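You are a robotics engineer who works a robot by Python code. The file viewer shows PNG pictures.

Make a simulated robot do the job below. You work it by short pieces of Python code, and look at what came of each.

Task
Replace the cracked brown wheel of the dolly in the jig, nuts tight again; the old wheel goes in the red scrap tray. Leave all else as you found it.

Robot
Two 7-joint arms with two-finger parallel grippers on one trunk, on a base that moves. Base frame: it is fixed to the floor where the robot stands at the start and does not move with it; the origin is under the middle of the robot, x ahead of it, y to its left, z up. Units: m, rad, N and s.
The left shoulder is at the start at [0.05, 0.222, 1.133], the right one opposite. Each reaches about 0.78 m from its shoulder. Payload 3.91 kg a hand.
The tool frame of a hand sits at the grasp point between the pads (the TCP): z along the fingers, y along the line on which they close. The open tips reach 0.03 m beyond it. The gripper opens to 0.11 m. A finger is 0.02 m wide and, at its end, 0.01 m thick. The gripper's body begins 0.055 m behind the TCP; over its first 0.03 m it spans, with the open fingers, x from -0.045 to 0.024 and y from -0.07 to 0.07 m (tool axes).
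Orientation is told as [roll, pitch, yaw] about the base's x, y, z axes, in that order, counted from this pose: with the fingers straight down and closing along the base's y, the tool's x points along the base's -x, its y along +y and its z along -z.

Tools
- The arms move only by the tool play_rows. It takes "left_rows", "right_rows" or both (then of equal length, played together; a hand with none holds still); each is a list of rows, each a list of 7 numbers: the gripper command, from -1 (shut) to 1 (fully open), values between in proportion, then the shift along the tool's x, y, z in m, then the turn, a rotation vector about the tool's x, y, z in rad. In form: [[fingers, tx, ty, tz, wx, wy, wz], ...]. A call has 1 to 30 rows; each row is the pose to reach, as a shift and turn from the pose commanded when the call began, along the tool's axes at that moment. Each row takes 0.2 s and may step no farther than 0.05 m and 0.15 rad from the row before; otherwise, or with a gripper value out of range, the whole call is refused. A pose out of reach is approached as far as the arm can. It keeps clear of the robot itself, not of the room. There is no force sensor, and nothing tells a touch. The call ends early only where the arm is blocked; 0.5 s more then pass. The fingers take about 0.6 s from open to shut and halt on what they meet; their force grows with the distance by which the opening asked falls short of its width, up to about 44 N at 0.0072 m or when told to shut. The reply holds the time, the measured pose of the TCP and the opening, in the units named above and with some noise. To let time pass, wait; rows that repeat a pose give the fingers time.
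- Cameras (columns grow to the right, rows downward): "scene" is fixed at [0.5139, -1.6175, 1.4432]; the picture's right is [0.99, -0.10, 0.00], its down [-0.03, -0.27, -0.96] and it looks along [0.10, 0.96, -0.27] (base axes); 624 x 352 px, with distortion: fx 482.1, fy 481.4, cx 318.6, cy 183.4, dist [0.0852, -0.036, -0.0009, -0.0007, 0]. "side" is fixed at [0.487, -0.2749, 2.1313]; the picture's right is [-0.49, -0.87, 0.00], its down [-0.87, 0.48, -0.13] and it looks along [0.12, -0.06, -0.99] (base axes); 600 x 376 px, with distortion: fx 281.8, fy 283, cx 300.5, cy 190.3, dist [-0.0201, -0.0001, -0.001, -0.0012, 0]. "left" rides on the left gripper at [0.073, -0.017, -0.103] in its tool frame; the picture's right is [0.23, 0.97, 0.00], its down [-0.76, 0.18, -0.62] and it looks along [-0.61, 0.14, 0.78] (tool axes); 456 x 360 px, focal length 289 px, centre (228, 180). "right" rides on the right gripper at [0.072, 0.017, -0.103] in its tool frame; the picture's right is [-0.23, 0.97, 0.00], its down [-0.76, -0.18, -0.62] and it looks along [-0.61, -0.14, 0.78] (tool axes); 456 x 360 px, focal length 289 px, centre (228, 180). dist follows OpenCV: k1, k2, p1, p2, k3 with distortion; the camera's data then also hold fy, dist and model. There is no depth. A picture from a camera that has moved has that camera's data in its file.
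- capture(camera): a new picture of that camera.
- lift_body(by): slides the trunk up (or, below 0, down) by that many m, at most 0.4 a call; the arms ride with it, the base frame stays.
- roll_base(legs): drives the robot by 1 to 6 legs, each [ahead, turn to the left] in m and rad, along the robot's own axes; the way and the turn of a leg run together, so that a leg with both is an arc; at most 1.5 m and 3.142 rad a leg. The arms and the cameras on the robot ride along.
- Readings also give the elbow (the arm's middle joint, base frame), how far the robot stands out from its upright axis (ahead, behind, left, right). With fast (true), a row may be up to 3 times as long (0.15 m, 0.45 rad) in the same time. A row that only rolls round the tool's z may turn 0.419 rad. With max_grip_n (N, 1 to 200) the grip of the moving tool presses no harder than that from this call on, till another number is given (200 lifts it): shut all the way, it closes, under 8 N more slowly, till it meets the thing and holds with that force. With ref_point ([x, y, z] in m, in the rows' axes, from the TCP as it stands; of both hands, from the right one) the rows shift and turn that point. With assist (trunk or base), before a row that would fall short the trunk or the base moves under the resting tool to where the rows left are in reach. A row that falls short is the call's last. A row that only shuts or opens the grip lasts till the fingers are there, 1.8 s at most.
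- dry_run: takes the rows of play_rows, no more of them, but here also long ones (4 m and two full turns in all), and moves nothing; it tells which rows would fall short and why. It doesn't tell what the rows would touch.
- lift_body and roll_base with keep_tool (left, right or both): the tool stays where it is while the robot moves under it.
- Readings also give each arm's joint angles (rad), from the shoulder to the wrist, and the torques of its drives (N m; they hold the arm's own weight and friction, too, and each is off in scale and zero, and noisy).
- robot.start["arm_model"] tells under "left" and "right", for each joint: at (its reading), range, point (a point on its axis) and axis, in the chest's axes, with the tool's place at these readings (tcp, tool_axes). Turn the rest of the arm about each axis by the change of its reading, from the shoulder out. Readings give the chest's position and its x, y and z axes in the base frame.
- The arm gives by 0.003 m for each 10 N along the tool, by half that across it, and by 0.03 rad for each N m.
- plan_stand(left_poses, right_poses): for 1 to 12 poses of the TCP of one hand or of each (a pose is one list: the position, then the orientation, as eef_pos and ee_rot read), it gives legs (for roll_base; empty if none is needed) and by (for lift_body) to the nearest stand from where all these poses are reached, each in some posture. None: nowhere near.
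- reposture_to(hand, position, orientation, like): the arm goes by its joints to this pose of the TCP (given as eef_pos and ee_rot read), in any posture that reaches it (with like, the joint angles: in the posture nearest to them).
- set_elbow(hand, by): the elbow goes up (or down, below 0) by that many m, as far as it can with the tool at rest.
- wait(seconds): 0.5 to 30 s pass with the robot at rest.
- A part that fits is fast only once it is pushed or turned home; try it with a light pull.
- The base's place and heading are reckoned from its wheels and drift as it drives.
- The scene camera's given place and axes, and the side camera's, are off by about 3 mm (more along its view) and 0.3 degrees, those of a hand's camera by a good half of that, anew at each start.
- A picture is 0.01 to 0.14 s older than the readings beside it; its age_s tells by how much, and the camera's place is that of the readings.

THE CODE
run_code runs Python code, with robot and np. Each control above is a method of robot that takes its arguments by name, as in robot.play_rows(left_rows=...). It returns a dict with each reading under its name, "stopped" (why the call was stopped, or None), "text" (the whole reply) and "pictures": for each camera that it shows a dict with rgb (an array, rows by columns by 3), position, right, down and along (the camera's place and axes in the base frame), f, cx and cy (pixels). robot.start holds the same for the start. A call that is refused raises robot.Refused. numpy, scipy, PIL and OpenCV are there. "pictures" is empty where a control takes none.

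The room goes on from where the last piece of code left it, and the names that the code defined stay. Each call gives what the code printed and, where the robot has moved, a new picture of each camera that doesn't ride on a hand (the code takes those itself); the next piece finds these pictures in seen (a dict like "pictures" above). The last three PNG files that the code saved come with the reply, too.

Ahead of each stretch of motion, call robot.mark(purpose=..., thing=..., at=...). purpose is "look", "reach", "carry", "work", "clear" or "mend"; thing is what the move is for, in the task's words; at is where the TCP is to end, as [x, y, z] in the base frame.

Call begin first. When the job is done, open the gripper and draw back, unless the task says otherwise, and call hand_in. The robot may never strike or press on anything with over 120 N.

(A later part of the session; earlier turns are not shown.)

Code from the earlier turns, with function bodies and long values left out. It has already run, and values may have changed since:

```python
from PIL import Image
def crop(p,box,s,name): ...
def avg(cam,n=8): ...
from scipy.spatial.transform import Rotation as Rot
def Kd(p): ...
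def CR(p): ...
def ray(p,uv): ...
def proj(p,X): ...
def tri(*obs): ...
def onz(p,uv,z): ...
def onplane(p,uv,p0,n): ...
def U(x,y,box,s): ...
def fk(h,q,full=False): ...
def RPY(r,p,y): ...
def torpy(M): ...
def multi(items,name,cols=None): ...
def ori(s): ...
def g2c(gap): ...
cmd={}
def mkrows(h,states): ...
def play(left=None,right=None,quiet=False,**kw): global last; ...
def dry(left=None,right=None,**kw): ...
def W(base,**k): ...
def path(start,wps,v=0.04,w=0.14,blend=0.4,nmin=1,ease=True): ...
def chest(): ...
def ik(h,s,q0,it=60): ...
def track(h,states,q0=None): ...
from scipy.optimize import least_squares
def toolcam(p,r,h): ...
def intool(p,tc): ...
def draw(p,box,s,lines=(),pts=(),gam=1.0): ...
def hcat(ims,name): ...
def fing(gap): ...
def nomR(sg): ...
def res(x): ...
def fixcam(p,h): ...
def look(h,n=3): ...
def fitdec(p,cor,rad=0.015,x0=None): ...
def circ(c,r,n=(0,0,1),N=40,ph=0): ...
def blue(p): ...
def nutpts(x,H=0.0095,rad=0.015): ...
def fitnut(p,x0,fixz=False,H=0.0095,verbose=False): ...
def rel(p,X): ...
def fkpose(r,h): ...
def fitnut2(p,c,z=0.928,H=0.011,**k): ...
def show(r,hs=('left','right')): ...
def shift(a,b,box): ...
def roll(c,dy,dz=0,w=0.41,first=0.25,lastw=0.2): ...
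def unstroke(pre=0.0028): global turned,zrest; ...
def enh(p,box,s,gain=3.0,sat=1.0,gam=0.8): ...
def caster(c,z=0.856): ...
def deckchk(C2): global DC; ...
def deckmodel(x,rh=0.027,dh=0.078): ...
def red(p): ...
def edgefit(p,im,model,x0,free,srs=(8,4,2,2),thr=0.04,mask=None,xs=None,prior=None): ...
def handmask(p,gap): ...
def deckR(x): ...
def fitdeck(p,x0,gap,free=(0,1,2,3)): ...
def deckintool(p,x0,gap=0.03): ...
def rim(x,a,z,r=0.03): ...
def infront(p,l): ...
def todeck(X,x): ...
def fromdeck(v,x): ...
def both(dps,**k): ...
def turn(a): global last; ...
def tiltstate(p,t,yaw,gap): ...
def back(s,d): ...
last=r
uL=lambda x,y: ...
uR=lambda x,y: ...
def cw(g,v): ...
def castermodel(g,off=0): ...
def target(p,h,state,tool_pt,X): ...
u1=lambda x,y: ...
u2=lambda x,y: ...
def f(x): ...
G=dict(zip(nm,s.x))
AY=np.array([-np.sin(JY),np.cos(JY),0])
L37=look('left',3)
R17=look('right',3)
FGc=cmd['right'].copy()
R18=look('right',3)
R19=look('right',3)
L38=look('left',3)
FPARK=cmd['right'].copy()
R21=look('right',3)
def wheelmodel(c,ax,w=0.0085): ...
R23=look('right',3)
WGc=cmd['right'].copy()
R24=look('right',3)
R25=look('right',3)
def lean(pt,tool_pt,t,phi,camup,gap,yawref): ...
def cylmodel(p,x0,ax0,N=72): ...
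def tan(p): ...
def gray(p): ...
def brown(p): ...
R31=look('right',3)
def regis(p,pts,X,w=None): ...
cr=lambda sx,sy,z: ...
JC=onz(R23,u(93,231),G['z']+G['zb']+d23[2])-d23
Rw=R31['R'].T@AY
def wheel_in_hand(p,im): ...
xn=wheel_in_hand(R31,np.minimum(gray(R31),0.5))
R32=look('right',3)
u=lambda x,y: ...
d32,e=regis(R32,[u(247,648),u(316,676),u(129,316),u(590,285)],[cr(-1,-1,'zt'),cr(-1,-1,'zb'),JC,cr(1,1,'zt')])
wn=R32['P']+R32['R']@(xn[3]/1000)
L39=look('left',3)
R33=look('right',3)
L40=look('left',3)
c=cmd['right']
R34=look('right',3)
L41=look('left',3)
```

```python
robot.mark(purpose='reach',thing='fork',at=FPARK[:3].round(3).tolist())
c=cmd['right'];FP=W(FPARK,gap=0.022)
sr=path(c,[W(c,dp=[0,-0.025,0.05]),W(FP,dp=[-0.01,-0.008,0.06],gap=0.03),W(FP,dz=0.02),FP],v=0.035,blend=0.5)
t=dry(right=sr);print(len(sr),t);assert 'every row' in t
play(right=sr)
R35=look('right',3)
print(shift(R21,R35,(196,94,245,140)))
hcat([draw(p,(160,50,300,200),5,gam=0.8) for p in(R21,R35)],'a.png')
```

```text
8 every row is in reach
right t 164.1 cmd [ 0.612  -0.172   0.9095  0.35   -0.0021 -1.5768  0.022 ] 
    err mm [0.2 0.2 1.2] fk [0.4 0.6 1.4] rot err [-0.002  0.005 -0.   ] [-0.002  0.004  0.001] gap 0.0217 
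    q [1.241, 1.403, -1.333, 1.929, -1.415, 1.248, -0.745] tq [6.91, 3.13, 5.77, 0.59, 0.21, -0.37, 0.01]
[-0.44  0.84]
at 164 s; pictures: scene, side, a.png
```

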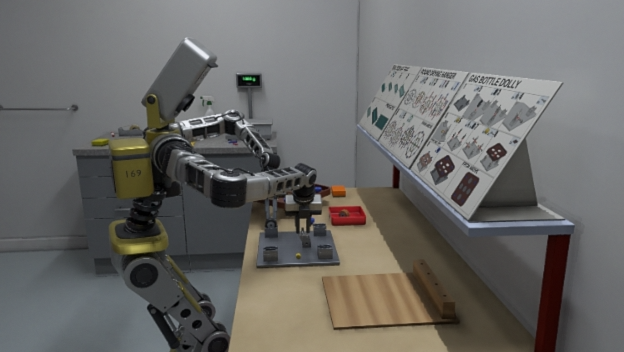

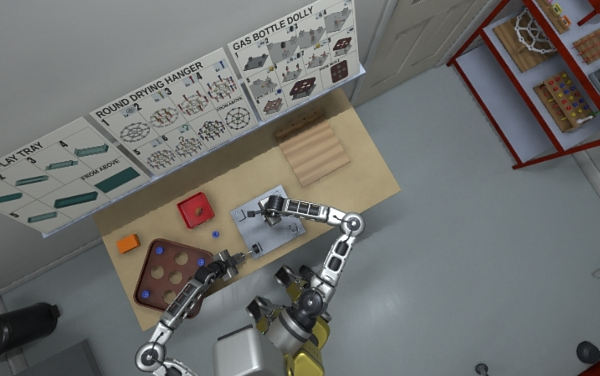

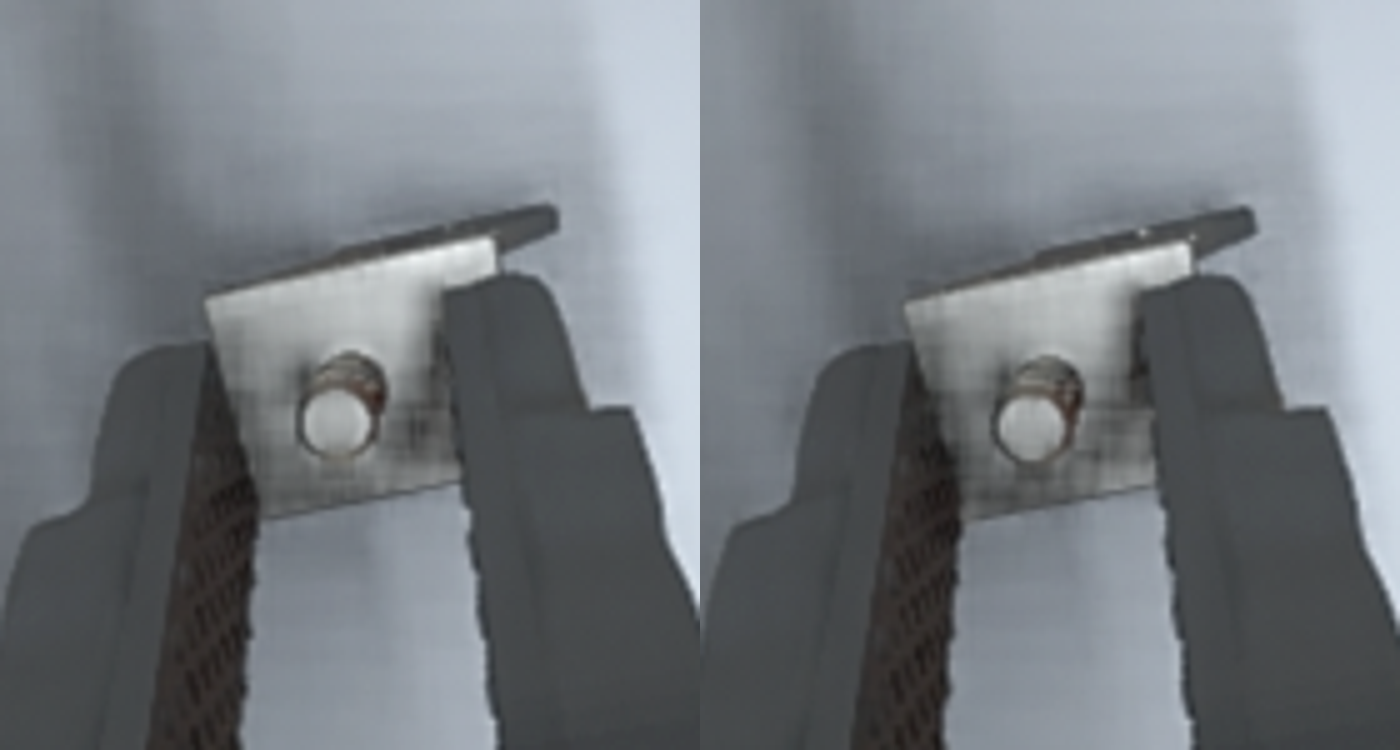

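```python
play(right=[W(cmd['right'],gap=0)])
robot.mark(purpose='carry',thing='fork onto the new wheel',at=FGc[:3].round(3).tolist())
c=cmd['right'];top=W(FGc,dz=0.04)
sr=path(c,[W(c,dz=0.05),W(top,dp=[0.02,-0.02,0.018]),W(top,dz=0.008),top],v=0.035,blend=0.5)
t=dry(right=sr);print(len(sr),t);assert 'every row' in t
play(right=sr)
R36=look('right',3)
hcat([draw(p,(190,55,290,160),8,gam=0.8) for p in(R19,R36)],'a.png')
for p in(R17,R18,R19,R36):print(p['P'],Rot.from_matrix(p['R']@ori(FGc).T).as_rotvec())
```

```text
right t 164.7 cmd [ 0.612  -0.172   0.9095  0.35   -0.0021 -1.5768  0.    ] 
    err mm [-0.1  0.1  1.3] fk [ 0.3 -0.1  1. ] rot err [-0.003  0.     0.001] [-0.003 -0.002  0.001] gap 0.006 
    q [1.239, 1.407, -1.333, 1.934, -1.421, 1.243, -0.744] tq [7.17, 2.35, 6.05, 0.17, 0.27, -0.21, -0.04]
8 every row is in reach
right t 166.8 cmd [ 0.4989 -0.0717  0.9773  0.35   -0.0021 -1.5768  0.    ] 
    err mm [-0.3  0.2 -1.4] fk [-0.7 -0.9  0.4] rot err [-0.003  0.     0.001] [-0.004  0.001 -0.001] gap 0.006 
    q [1.421, 1.267, -1.292, 2.377, -1.464, 1.353, -0.113] tq [6.47, 0.43, 4.76, -0.42, 0.01, -0.48, -0.05]
[ 0.4987 -0.0702  0.9366] [-0.0014  0.0033 -0.0021]
[ 0.4986 -0.0703  0.9367] [-0.0013  0.003  -0.0019]
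[ 0.4982 -0.0715  0.9816] [ 0.0003  0.0042 -0.0028]
[ 0.499  -0.0712  0.976 ] [-0.0012 -0.0015 -0.0013]
at 167 s; pictures: scene, side, a.png
```

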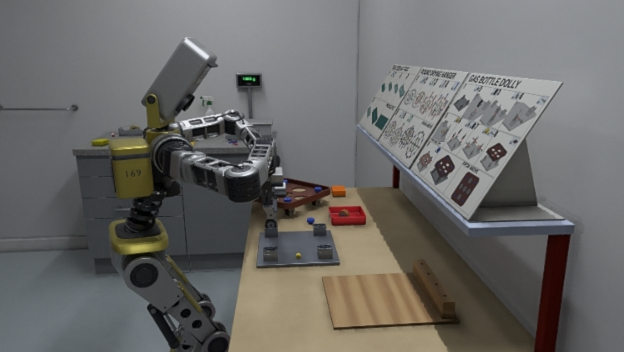

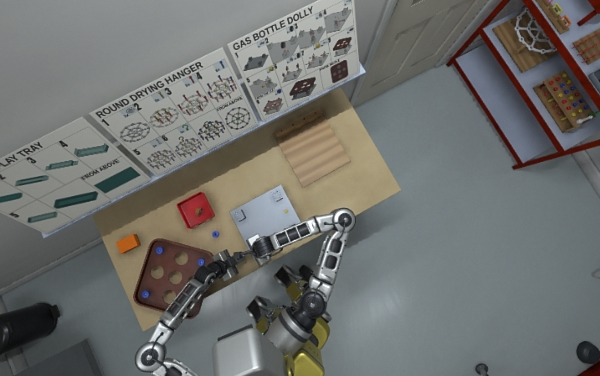

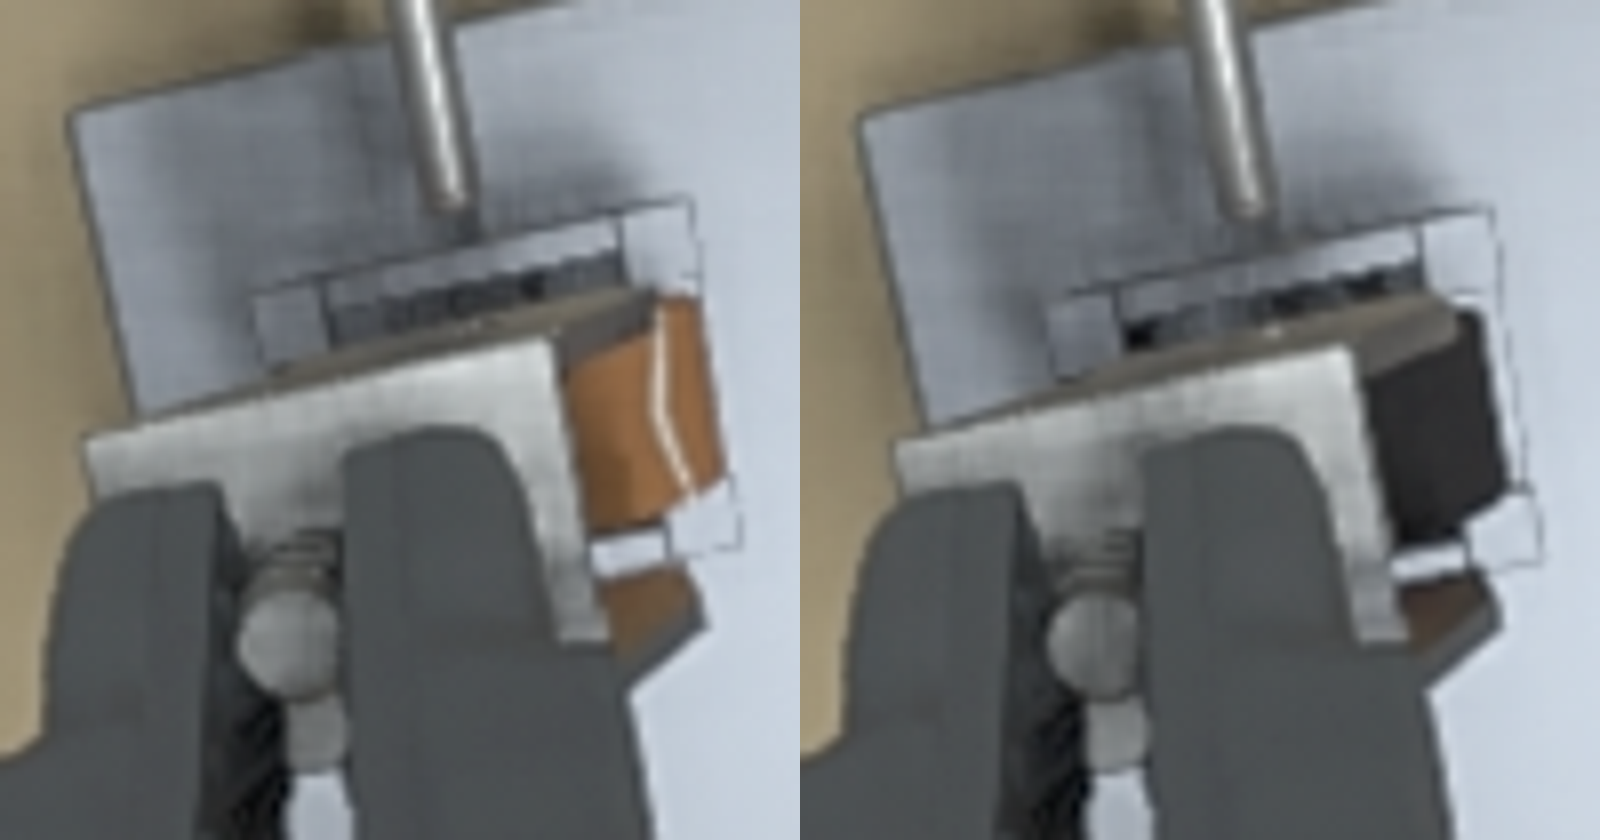

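```python
u=lambda x,y:U(x,y,(190,55),8)
XC=[cr(1,1,'zt'),cr(1,-1,'zt'),cr(-1,1,'zt'),JC]
d36,e=regis(R36,[u(692,205),u(745,557),u(246,304),u(59,120)],XC);print(d36,e)
d19,e=regis(R19,[u(690,200),u(741,544),u(252,295),u(69,116)],XC);print(d19,e)
u=lambda x,y:U(x,y,(160,50),4)
d18,e=regis(R18,[u(488,124),u(519,335),u(217,182),u(111,73)],XC);print(d18,e)
print('patch shifts',shift(R19,R36,(253,94,262,103)),shift(R19,R36,(218,124,234,146)),shift(R19,R36,(268,124,281,142)),shift(R19,R36,(203,103,215,113)))
ft=lambda p,d,uv,z:onz(p,uv,z)-d
leg_tool=R18['R'].T@(cw(G,[0,0,-0.013])+d18-R18['P'])
for p,d in((R18,d18),(R19,d19),(R36,d36)): print('leg bottom centre vs cradle',p['P']+p['R']@leg_tool-d-cw(G,[0,0,-0.013]))
hcat([draw(R19,(192,85,285,145),9,gam=1.0),draw(R36,(192,85,285,145),9,gam=1.0)],'a.png')
```

```text
[0.0012 0.0003 0.0003] [-0.  -0.1  0.1 -0.2 -0.2 -0.   0.   0.4]
[-0.0001  0.0007  0.0008] [-0.2 -0.4  0.2 -0.2 -0.1  0.1  0.1  0.5]
[0.0005 0.001  0.0017] [-0.1 -0.4  0.1 -0.2 -0.1  0.2  0.1  0.4]
patch shifts [0.07 0.88] [ 0.26 -0.28] [-0.59  0.21] [-1.13  1.3 ]
leg bottom centre vs cradle [ 0.  0. -0.]
leg bottom centre vs cradle [ 0.0001 -0.0007  0.0458]
leg bottom centre vs cradle [ 0.0001 -0.0001  0.0408]
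at 167 s; pictures: a.png
```

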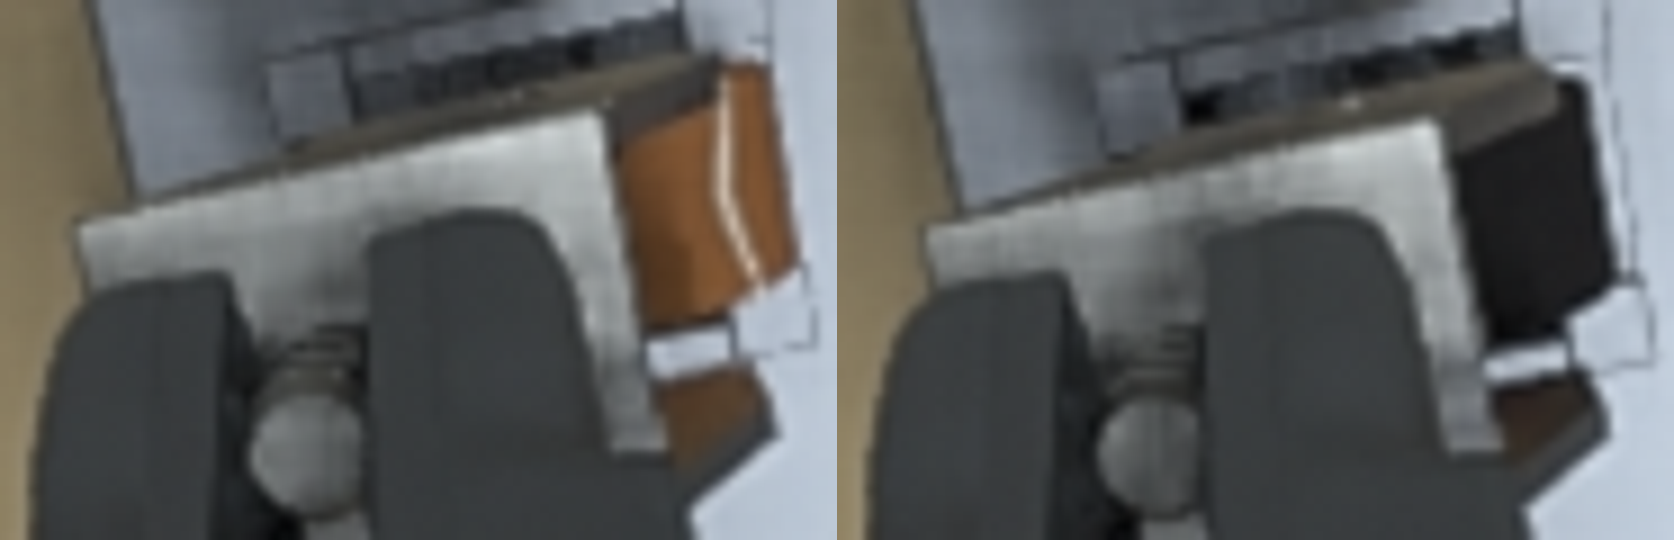

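```python
def err(h,r=None):
    r=r or last
    return ((np.array(r[h+'_eef_pos'])+fkpose(r,h)[0])/2-cmd[h][:3])*1000
play(right=[W(FGc,dz=z) for z in(0.036,0.032,0.029)])
e=err('right');print(e)
if e[2]<1.5:
    play(right=[W(FGc,dz=z) for z in(0.023,0.015,0.008,0.0045)])
    print(err('right'))
R37=look('right',3)
hcat([draw(p,(180,60,295,165),7,gam=0.8) for p in(R18,R37)],'a.png')
```

```text
right t 167.6 cmd [ 0.4989 -0.0717  0.9663  0.35   -0.0021 -1.5768  0.    ] 
    err mm [ 1.6  0.1 -0.4] fk [ 0.5 -1.2  1. ] rot err [-0.003  0.     0.001] [-0.002 -0.     0.   ] gap 0.006 
    q [1.393, 1.272, -1.307, 2.377, -1.497, 1.328, -0.124] tq [6.48, 1.47, 4.99, -0.2, 0.05, -0.48, -0.02]
[ 1.0729 -0.5734  0.3094]
right t 168.7 cmd [ 0.4989 -0.0717  0.9418  0.35   -0.0021 -1.5768  0.    ] 
    err mm [0.7 0.7 2.1] fk [-1.   0.4  3.6] rot err [-0.002 -0.003  0.001] [-0.002 -0.003 -0.   ] gap 0.006 
    q [1.339, 1.274, -1.339, 2.382, -1.569, 1.281, -0.126] tq [4.17, 1.29, 2.91, 0.1, -0.24, -0.05, 0.02]
[-0.1653  0.5499  2.8616]
at 169 s; pictures: scene, side, a.png
```

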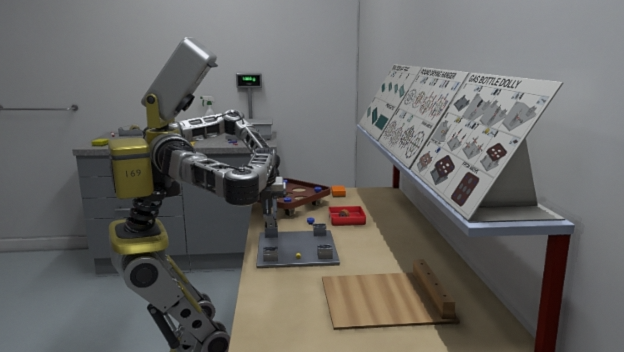

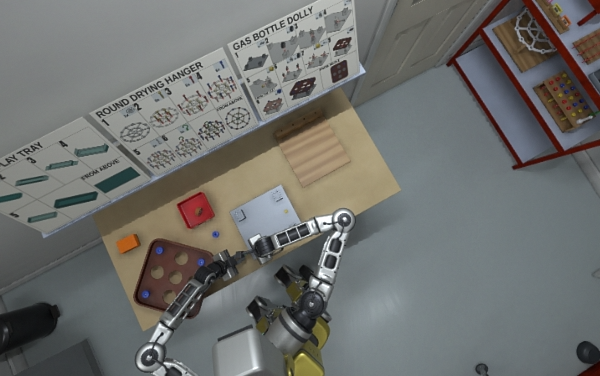

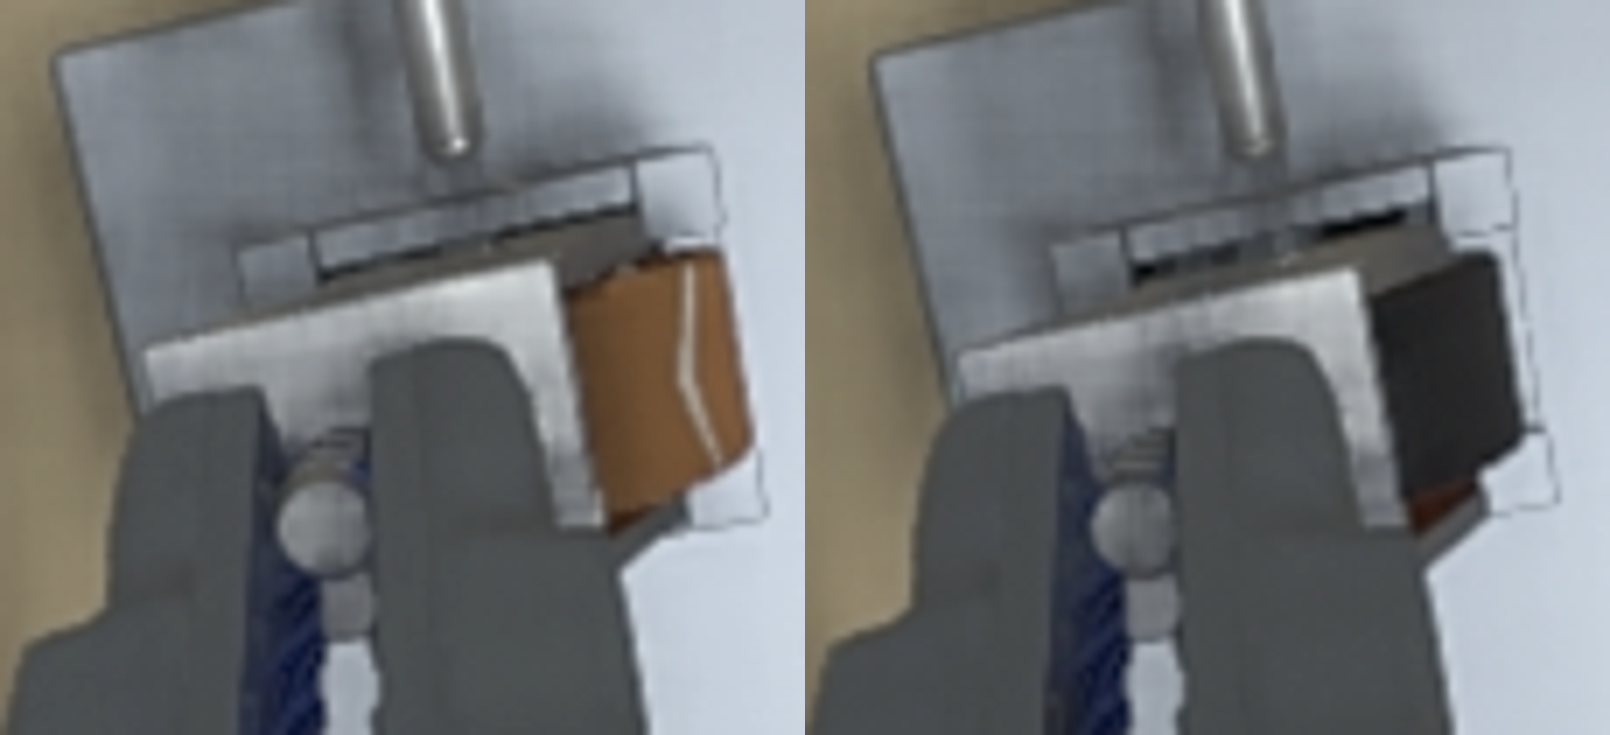

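```python
play(right=[W(FGc,dp=d) for d in([-0.0004,0.0001,0.0075],[-0.001,0.0002,0.0075],[-0.001,0.0002,0.005],[-0.001,0.0002,0.0025])])
print(err('right'))
R38=look('right',3)
hcat([draw(p,(180,60,295,165),7,gam=0.8) for p in(R18,R38)],'a.png')
```

```text
right t 169.7 cmd [ 0.4979 -0.0715  0.9398  0.35   -0.0021 -1.5768  0.    ] 
    err mm [1.2 0.5 4. ] fk [-0.7 -0.   5.1] rot err [-0.001 -0.005 -0.002] [-0.001 -0.007 -0.002] gap 0.006 
    q [1.335, 1.278, -1.337, 2.389, -1.576, 1.278, -0.122] tq [3.21, 0.84, 1.79, 0.6, 0.09, 0.23, 0.06]
[0.2363 0.2087 4.5776]
at 170 s; pictures: scene, side, a.png
```

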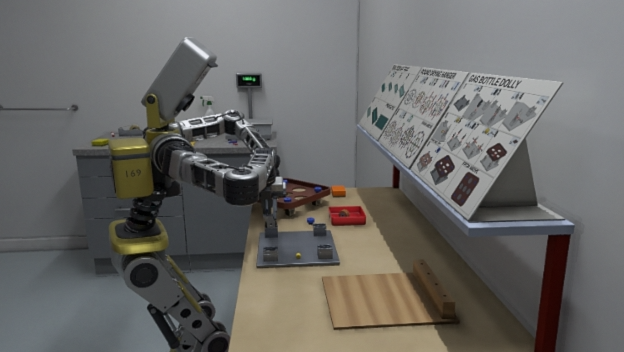

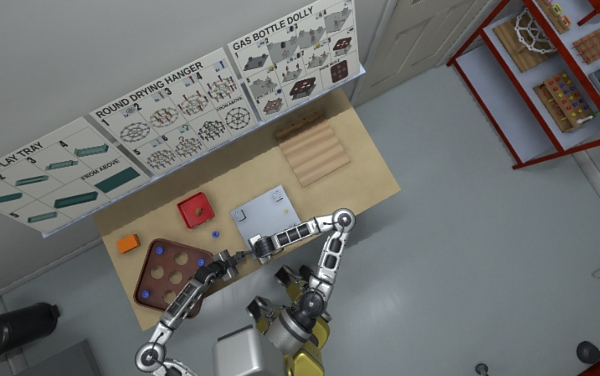

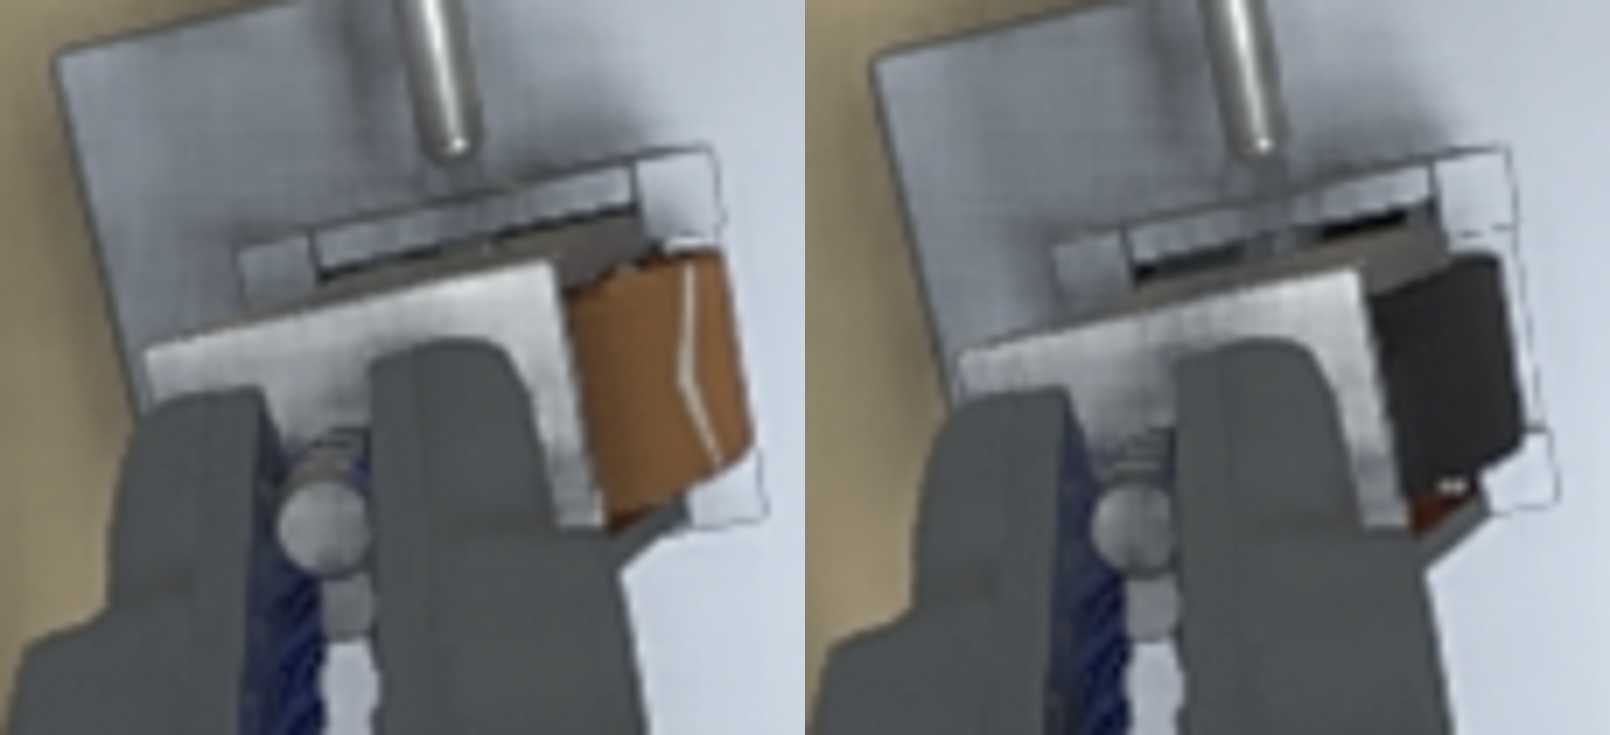

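```python
L42=look('left',6)
hcat([draw(p,(210,160,245,205),18,gam=0.7) for p in(L37,L42)],'a.png')
hcat([draw(p,(255,75,295,145),12,gam=0.9) for p in(R18,R37,R38)],'b.png')
```

```text
at 170 s; pictures: a.png, b.png
```

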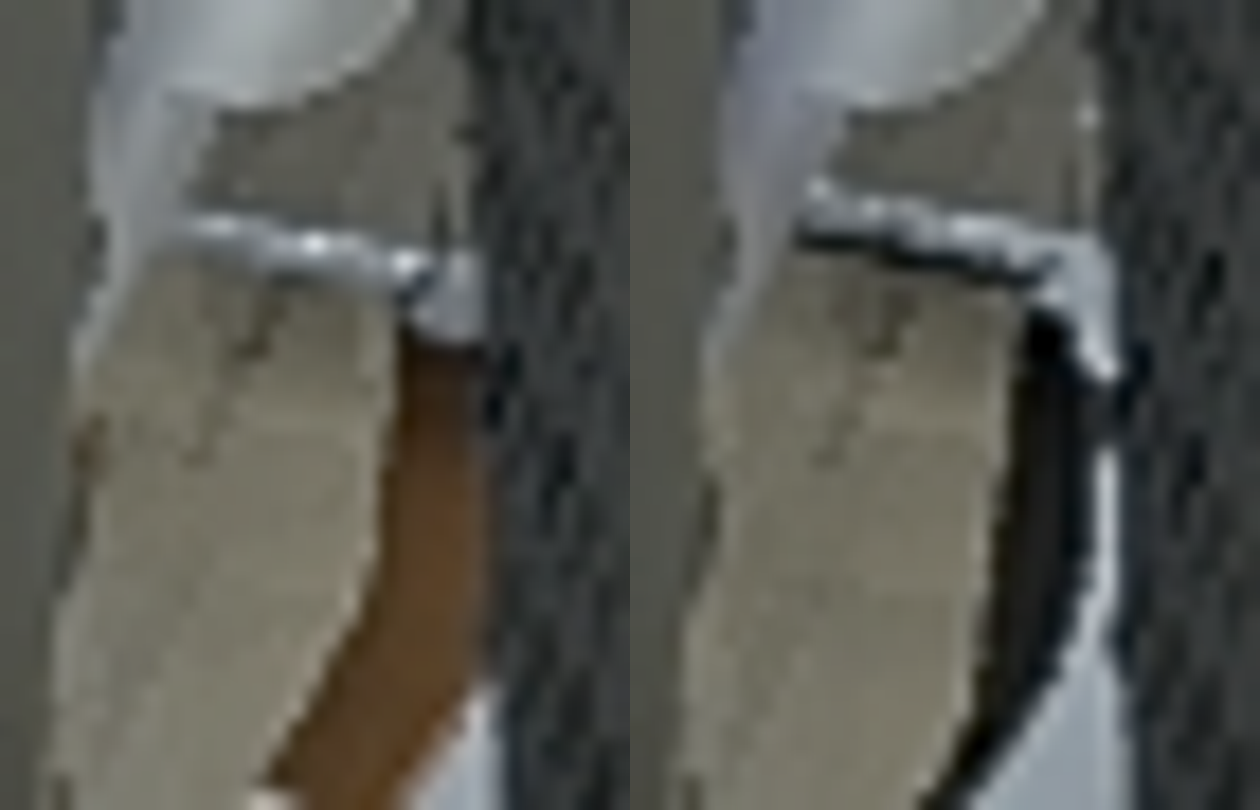

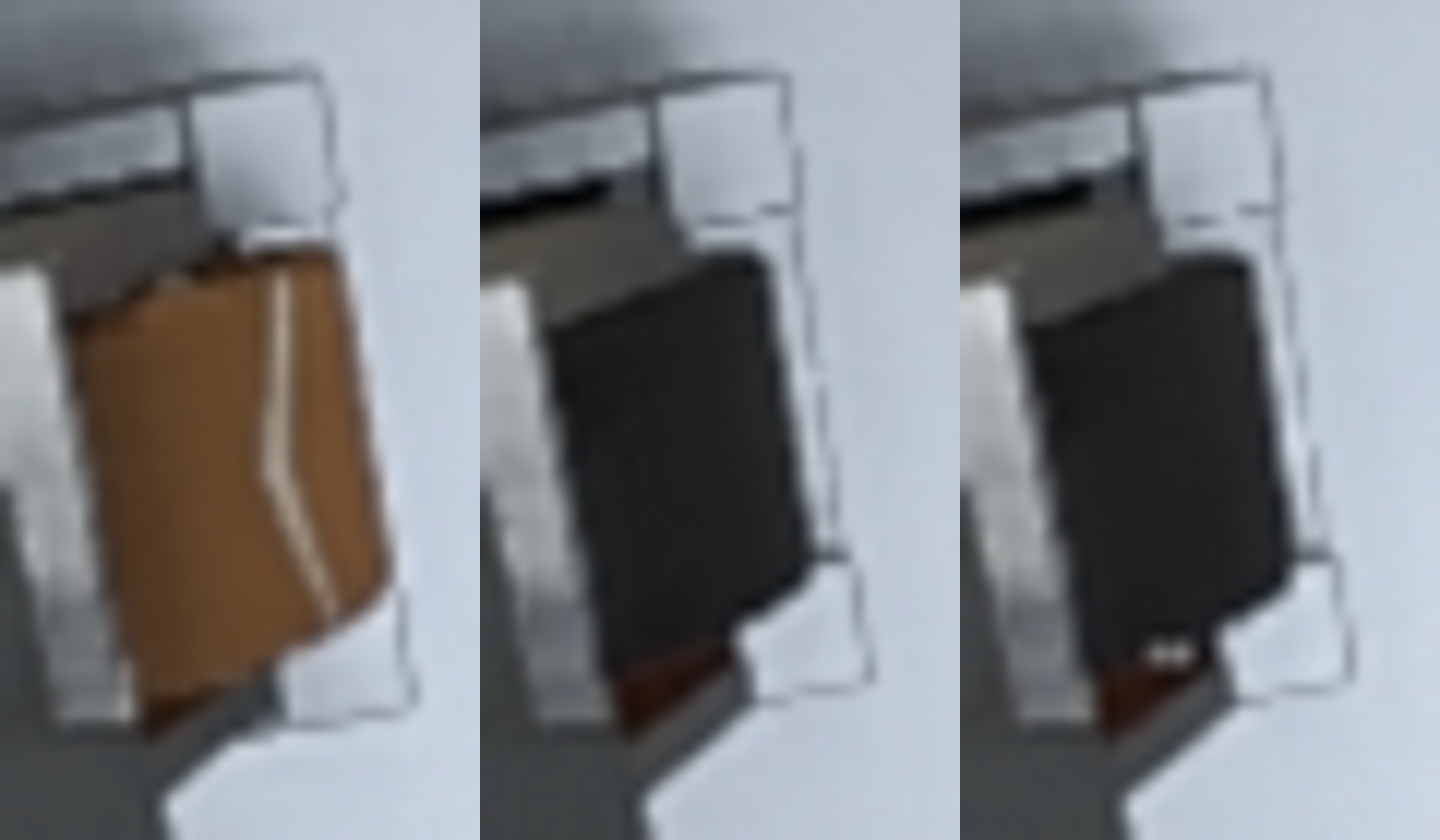

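```python
play(right=[W(FGc,dp=d) for d in([-0.001,0.0002,0.0062],[-0.0015,0.0002,0.0062],[-0.002,0.0002,0.006],[-0.002,0.0002,0.0045])])
print(err('right'))
R39=look('right',3)
hcat([draw(p,(255,75,295,145),12,gam=0.9) for p in(R18,R38,R39)],'b.png')
```

```text
right t 170.7 cmd [ 0.4969 -0.0715  0.9418  0.35   -0.0021 -1.5768  0.    ] 
    err mm [1.  1.7 3.2] fk [ 0.1 -0.1  3.4] rot err [ 0.004 -0.008 -0.001] [ 0.004 -0.006 -0.003] gap 0.006 
    q [1.333, 1.283, -1.335, 2.391, -1.574, 1.272, -0.124] tq [3.58, 2.19, 2.14, 0.92, 0.19, 0.51, -0.01]
[0.5336 0.7808 3.3352]
at 171 s; pictures: scene, side, b.png
```

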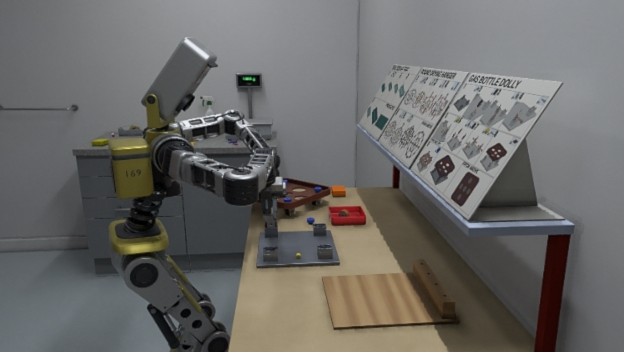

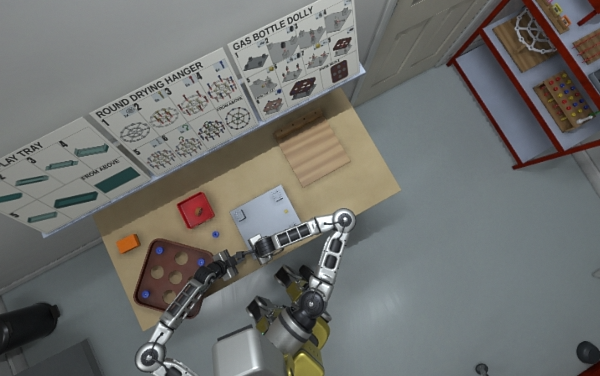

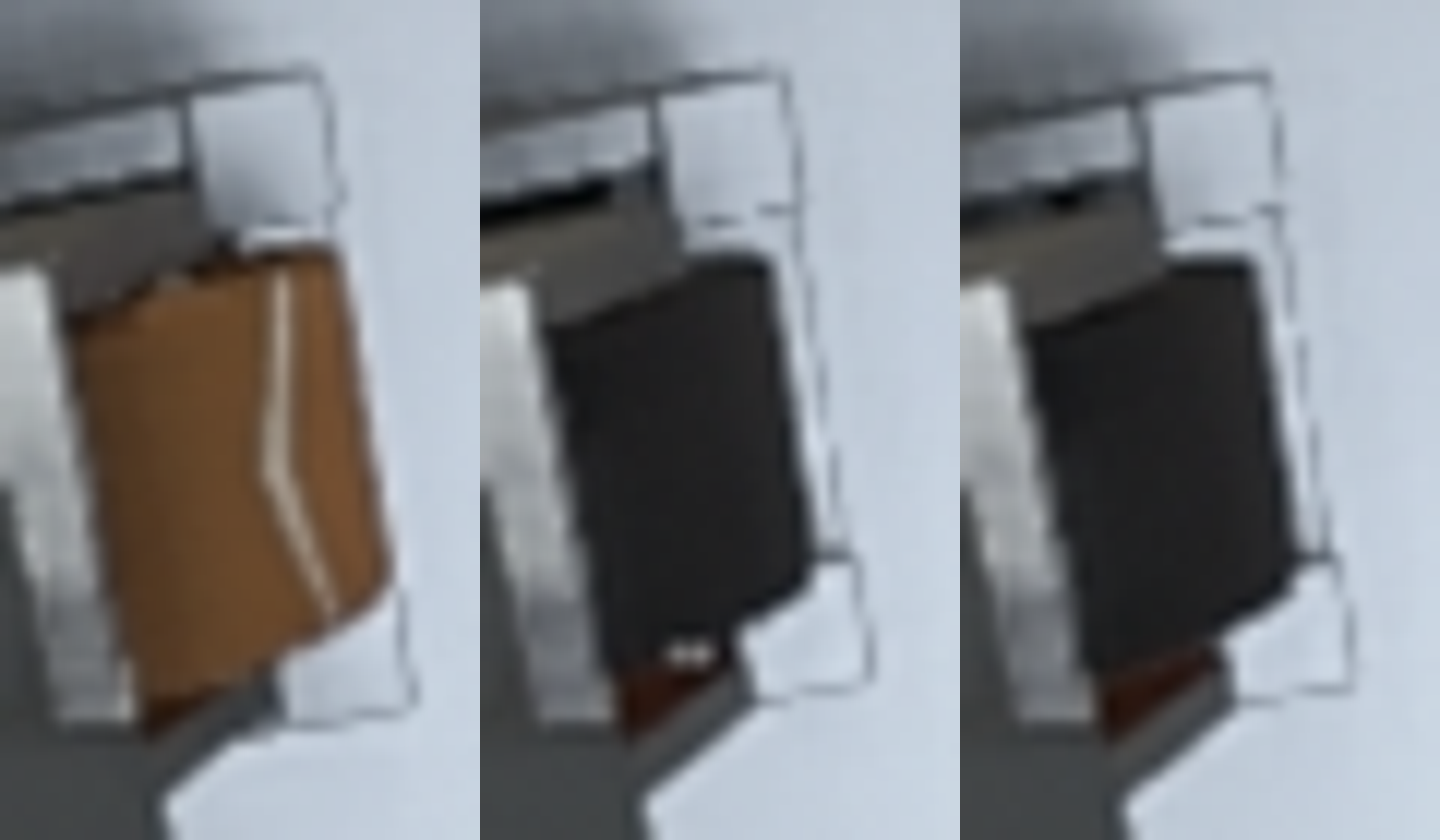

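```python
robot.mark(purpose='mend',thing='fork into the cradle',at=(FGc[:3]+[-0.0015,0,0.001]).round(3).tolist())
play(right=[W(FGc,dp=d) for d in([-0.002,0.0002,0.0085],[-0.002,0.0002,0.0105])])
print(err('right'))
R40=look('right',4)
hcat([draw(p,(255,75,295,145),12,gam=0.9) for p in(R18,R39,R40)],'b.png')
hcat([draw(p,(205,85,240,120),15,gam=0.8) for p in(R18,R39,R40)],'a.png')
for b in[(270,78,288,92),(210,88,228,100),(278,125,294,138)]: print(shift(R39,R40,b),shift(R37,R40,b),shift(R18,R40,b))
```

```text
right t 171.5 cmd [ 0.4969 -0.0715  0.9478  0.35   -0.0021 -1.5768  0.    ] 
    err mm [-0.8 -0.7  0.1] fk [-1.3  0.2  0.8] rot err [-0.001  0.    -0.001] [-0.002  0.     0.   ] gap 0.006 
    q [1.34, 1.279, -1.328, 2.393, -1.559, 1.288, -0.12] tq [7.03, 1.03, 4.86, 0.08, 0.0, -0.22, 0.04]
[-1.0688 -0.2566  0.4554]
[ 2.72 -2.33] [ 3.24 -2.11] [ 2.12 -2.09]
[ 0.97 -1.82] [ 1.06 -1.42] [ 1.46 -1.73]
[ 2.86 -0.94] [ 3.43 -0.81] [-1.4  -1.71]
at 172 s; pictures: scene, side, b.png, a.png
```

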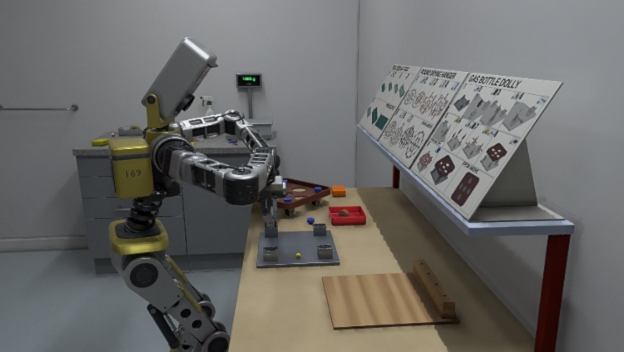

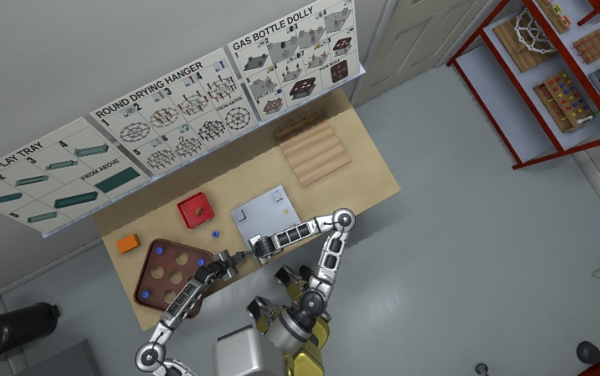

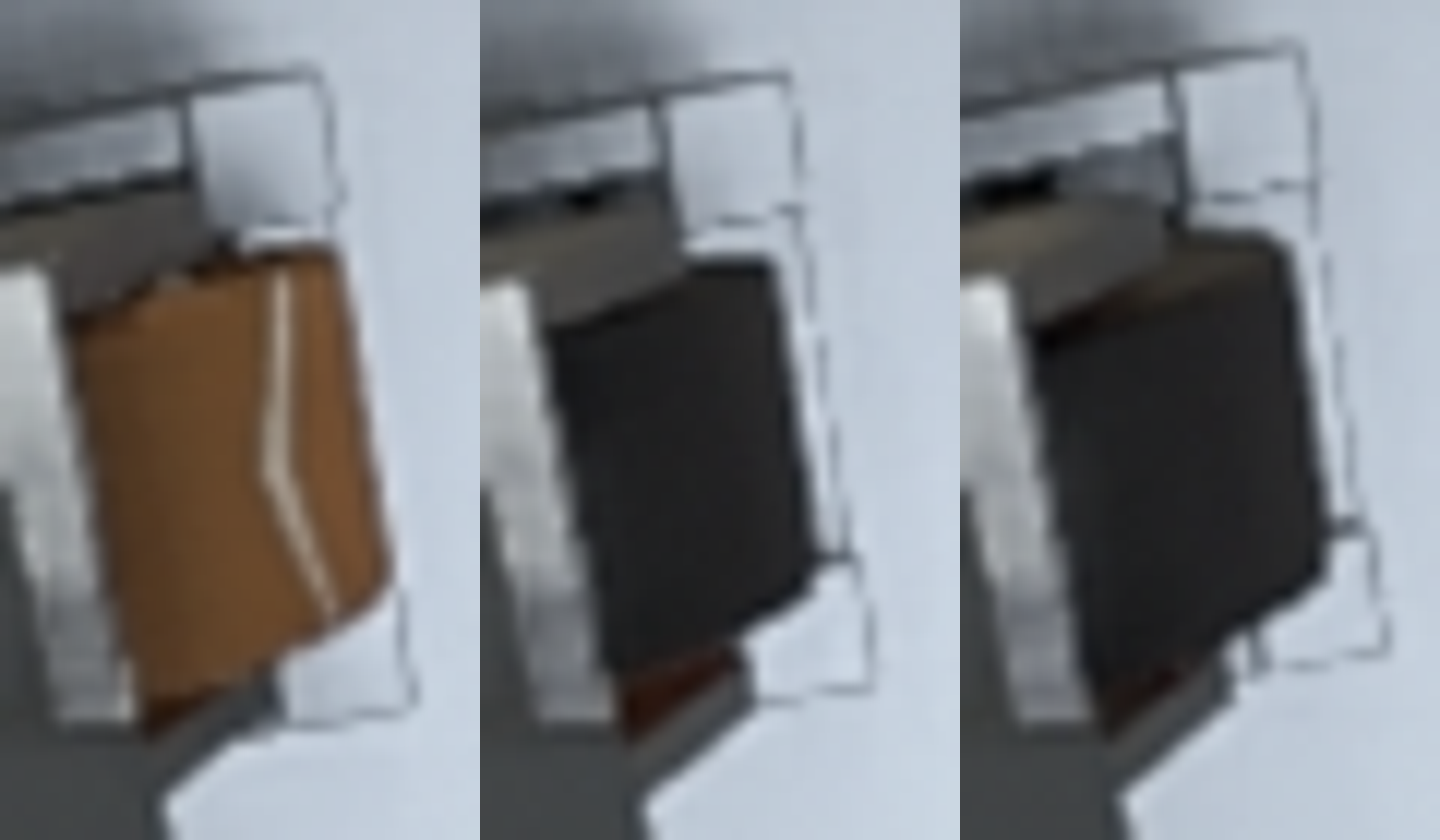

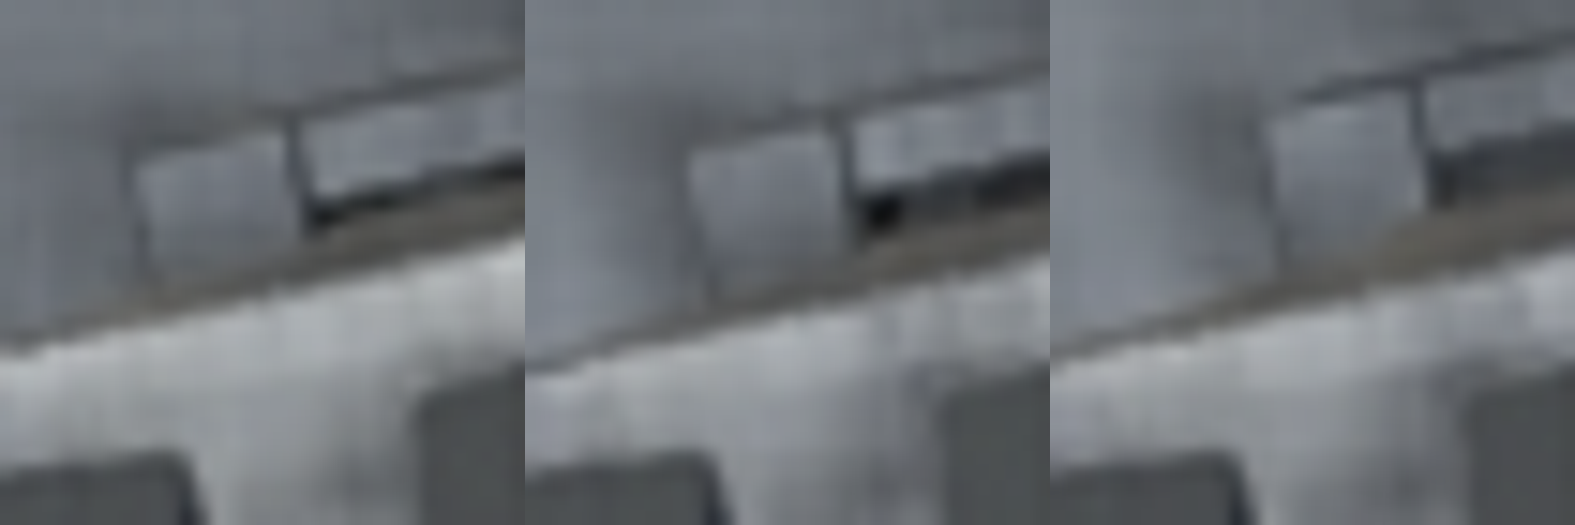

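```python
ua=lambda x,y:U(x,y,(255,75),12);ub=lambda x,y:U(x,y,(205,85),15)
XC3=XC[:3]
def regz(p,pts,X):
    f=lambda d:np.r_[((proj(p,np.array(X)+d)-np.array(pts))/0.3).ravel(),d/[0.002,0.002,0.001]]
    s=least_squares(f,np.zeros(3),x_scale=1e-3);return s.x,np.round(s.fun[:-3]*0.3,1)
d18,e=regz(R18,[ua(318,64),ua(417,707),ub(133,162)],XC3);print(d18,e)
leg_tool=R18['R'].T@(cw(G,[0,0,-0.013])+d18-R18['P']-[0,0,0.0013])
for p,pts in((R37,[ua(306,72),ua(393,682),ub(165,150)]),(R39,[ua(309,72),ua(396,686),ub(165,150)]),(R40,[ua(343,42),ua(432,650),ub(214,118)])):
    d,e=regz(p,pts,XC3);print(d,e,'leg vs old seat mm',(p['P']+p['R']@leg_tool-d-cw(G,[0,0,-0.013]))*1000)
zt=G['z']+G['zt']
print('posts',[onz(R18,uv,zt+d18[2])-d18-cw(G,[0,0,0]) for uv in(ua(190,98),ua(203,225),ub(293,125),ub(305,215))])
print('wall inner',[onz(R18,uv,zt-0.002+d18[2])-d18-cw(G,[0,0,0]) for uv in(ua(180,170),ub(315,200))],'leg outer',[onz(R18,uv,zt-0.002+d18[2])-d18-cw(G,[0,0,0]) for uv in(ua(180,190),ub(320,228))])
```

```text
[0.0003 0.0011 0.0015] [ 0.1  0.3 -0.2 -0.3  0.1 -0. ]
[ 0.0008  0.0012 -0.    ] [-0.1 -0.   0.2 -0.3 -0.1  0.3] leg vs old seat mm [-0.0445  0.2003  7.8672]
[0.0011 0.0007 0.0009] [-0.2  0.1  0.2 -0.5 -0.   0.4] leg vs old seat mm [-0.1488  0.264   7.6166]
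[0.0011 0.0005 0.0017] [-0.1  0.2 -0.2 -0.3  0.2  0.1] leg vs old seat mm [-2.4532 -0.6906 10.6895]
posts [array([ 0.0151,  0.0164, -0.0069]), array([ 0.0146,  0.0101, -0.0069]), array([-0.0144,  0.0169, -0.0069]), array([-0.0148,  0.0132, -0.0069])]
wall inner [array([ 0.014 ,  0.013 , -0.0089]), array([-0.0144,  0.0136, -0.0089])] leg outer [array([ 0.0139,  0.012 , -0.0089]), array([-0.0144,  0.0125, -0.0089])]
at 172 s; pictures: none, as the robot has not moved
```

```python
def pivot(s,tool_pt,dp=(0,0,0),rv=(0,0,0)):
    "turn s by rv (base) about tool_pt, then shift"
    X=s[:3]+ori(s)@tool_pt;Rn=Rot.from_rotvec(rv).as_matrix()@ori(s)
    f=lambda v:Rot.from_matrix(ori(np.r_[0,0,0,v,0])@Rn.T).as_rotvec()
    v=least_squares(f,s[3:6]).x;o=s.copy();o[3:6]=v;o[:3]=X+np.array(dp)-Rn@tool_pt;return o
F0=cmd['right'].copy()   # leg bottom centre now at (-2.45,-0.7,10.7) mm from the old seat
def fk_at(x,y,z,th): return pivot(F0,leg_tool,np.array([x+2.45,y+0.7,z-10.7])*1e-3,[0,th,0])
play(right=[fk_at(-2.45,-0.2,9.8,0.05),fk_at(-2.45,0,7.8,0.09),fk_at(-2.0,0,7.2,0.09),fk_at(-0.9,0,7.2,0.09),fk_at(0.2,0,7.0,0.09)])
print(err('right'))
R41=look('right',4)
hcat([draw(p,(200,70,300,150),8,gam=0.9) for p in(R40,R41)],'b.png')
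```

```text
right t 172.8 cmd [ 0.5065 -0.0708  0.9448  0.3504  0.0842 -1.5927  0.    ] 
    err mm [-0.7 -1.1  0.6] fk [-1.3  0.4  1.4] rot err [-0.004 -0.002  0.001] [-0.003 -0.002 -0.   ] gap 0.006 
    q [1.332, 1.25, -1.326, 2.297, -1.466, 1.309, -0.183] tq [6.89, 0.97, 5.37, -0.05, 0.04, -0.28, -0.08]
[-1.0149 -0.3474  0.9763]
at 173 s; pictures: scene, side, b.png
```

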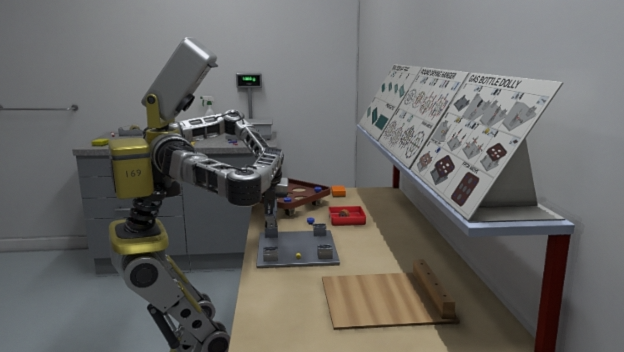

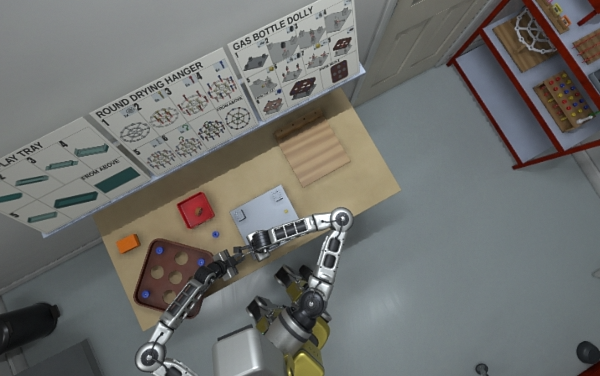

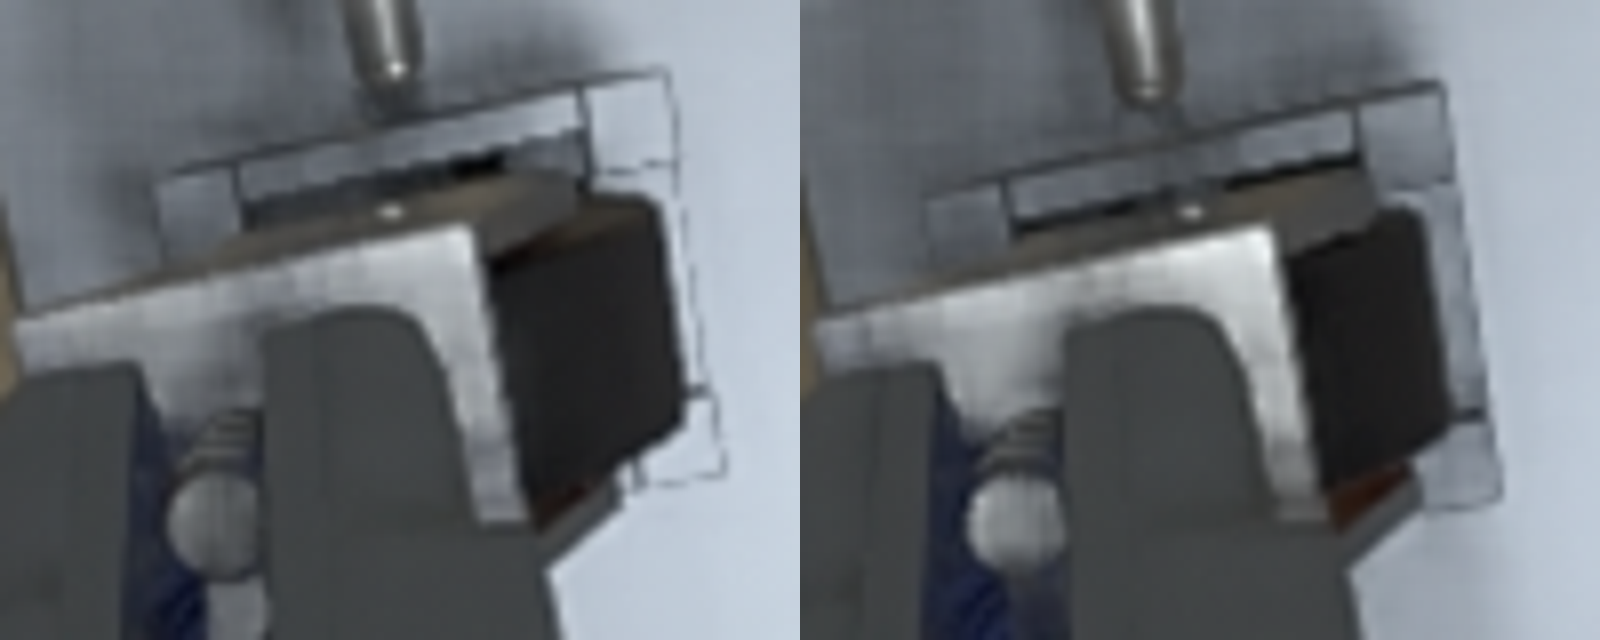

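```python
o=Image.new('RGB',(1600,1000))
for i,p in enumerate((R18,R37,R40,R41)):
    o.paste(draw(p,(217,89,237,109),20,gam=0.75),(400*i,0));o.paste(draw(p,(259,78,279,108),20,gam=0.85),(400*i,400))
o.save('a.png')
L43=look('left',6)
hcat([draw(p,(212,165,242,195),17,gam=0.7) for p in(L37,L42,L43)],'b.png')
```

```text
at 173 s; pictures: a.png, b.png
```

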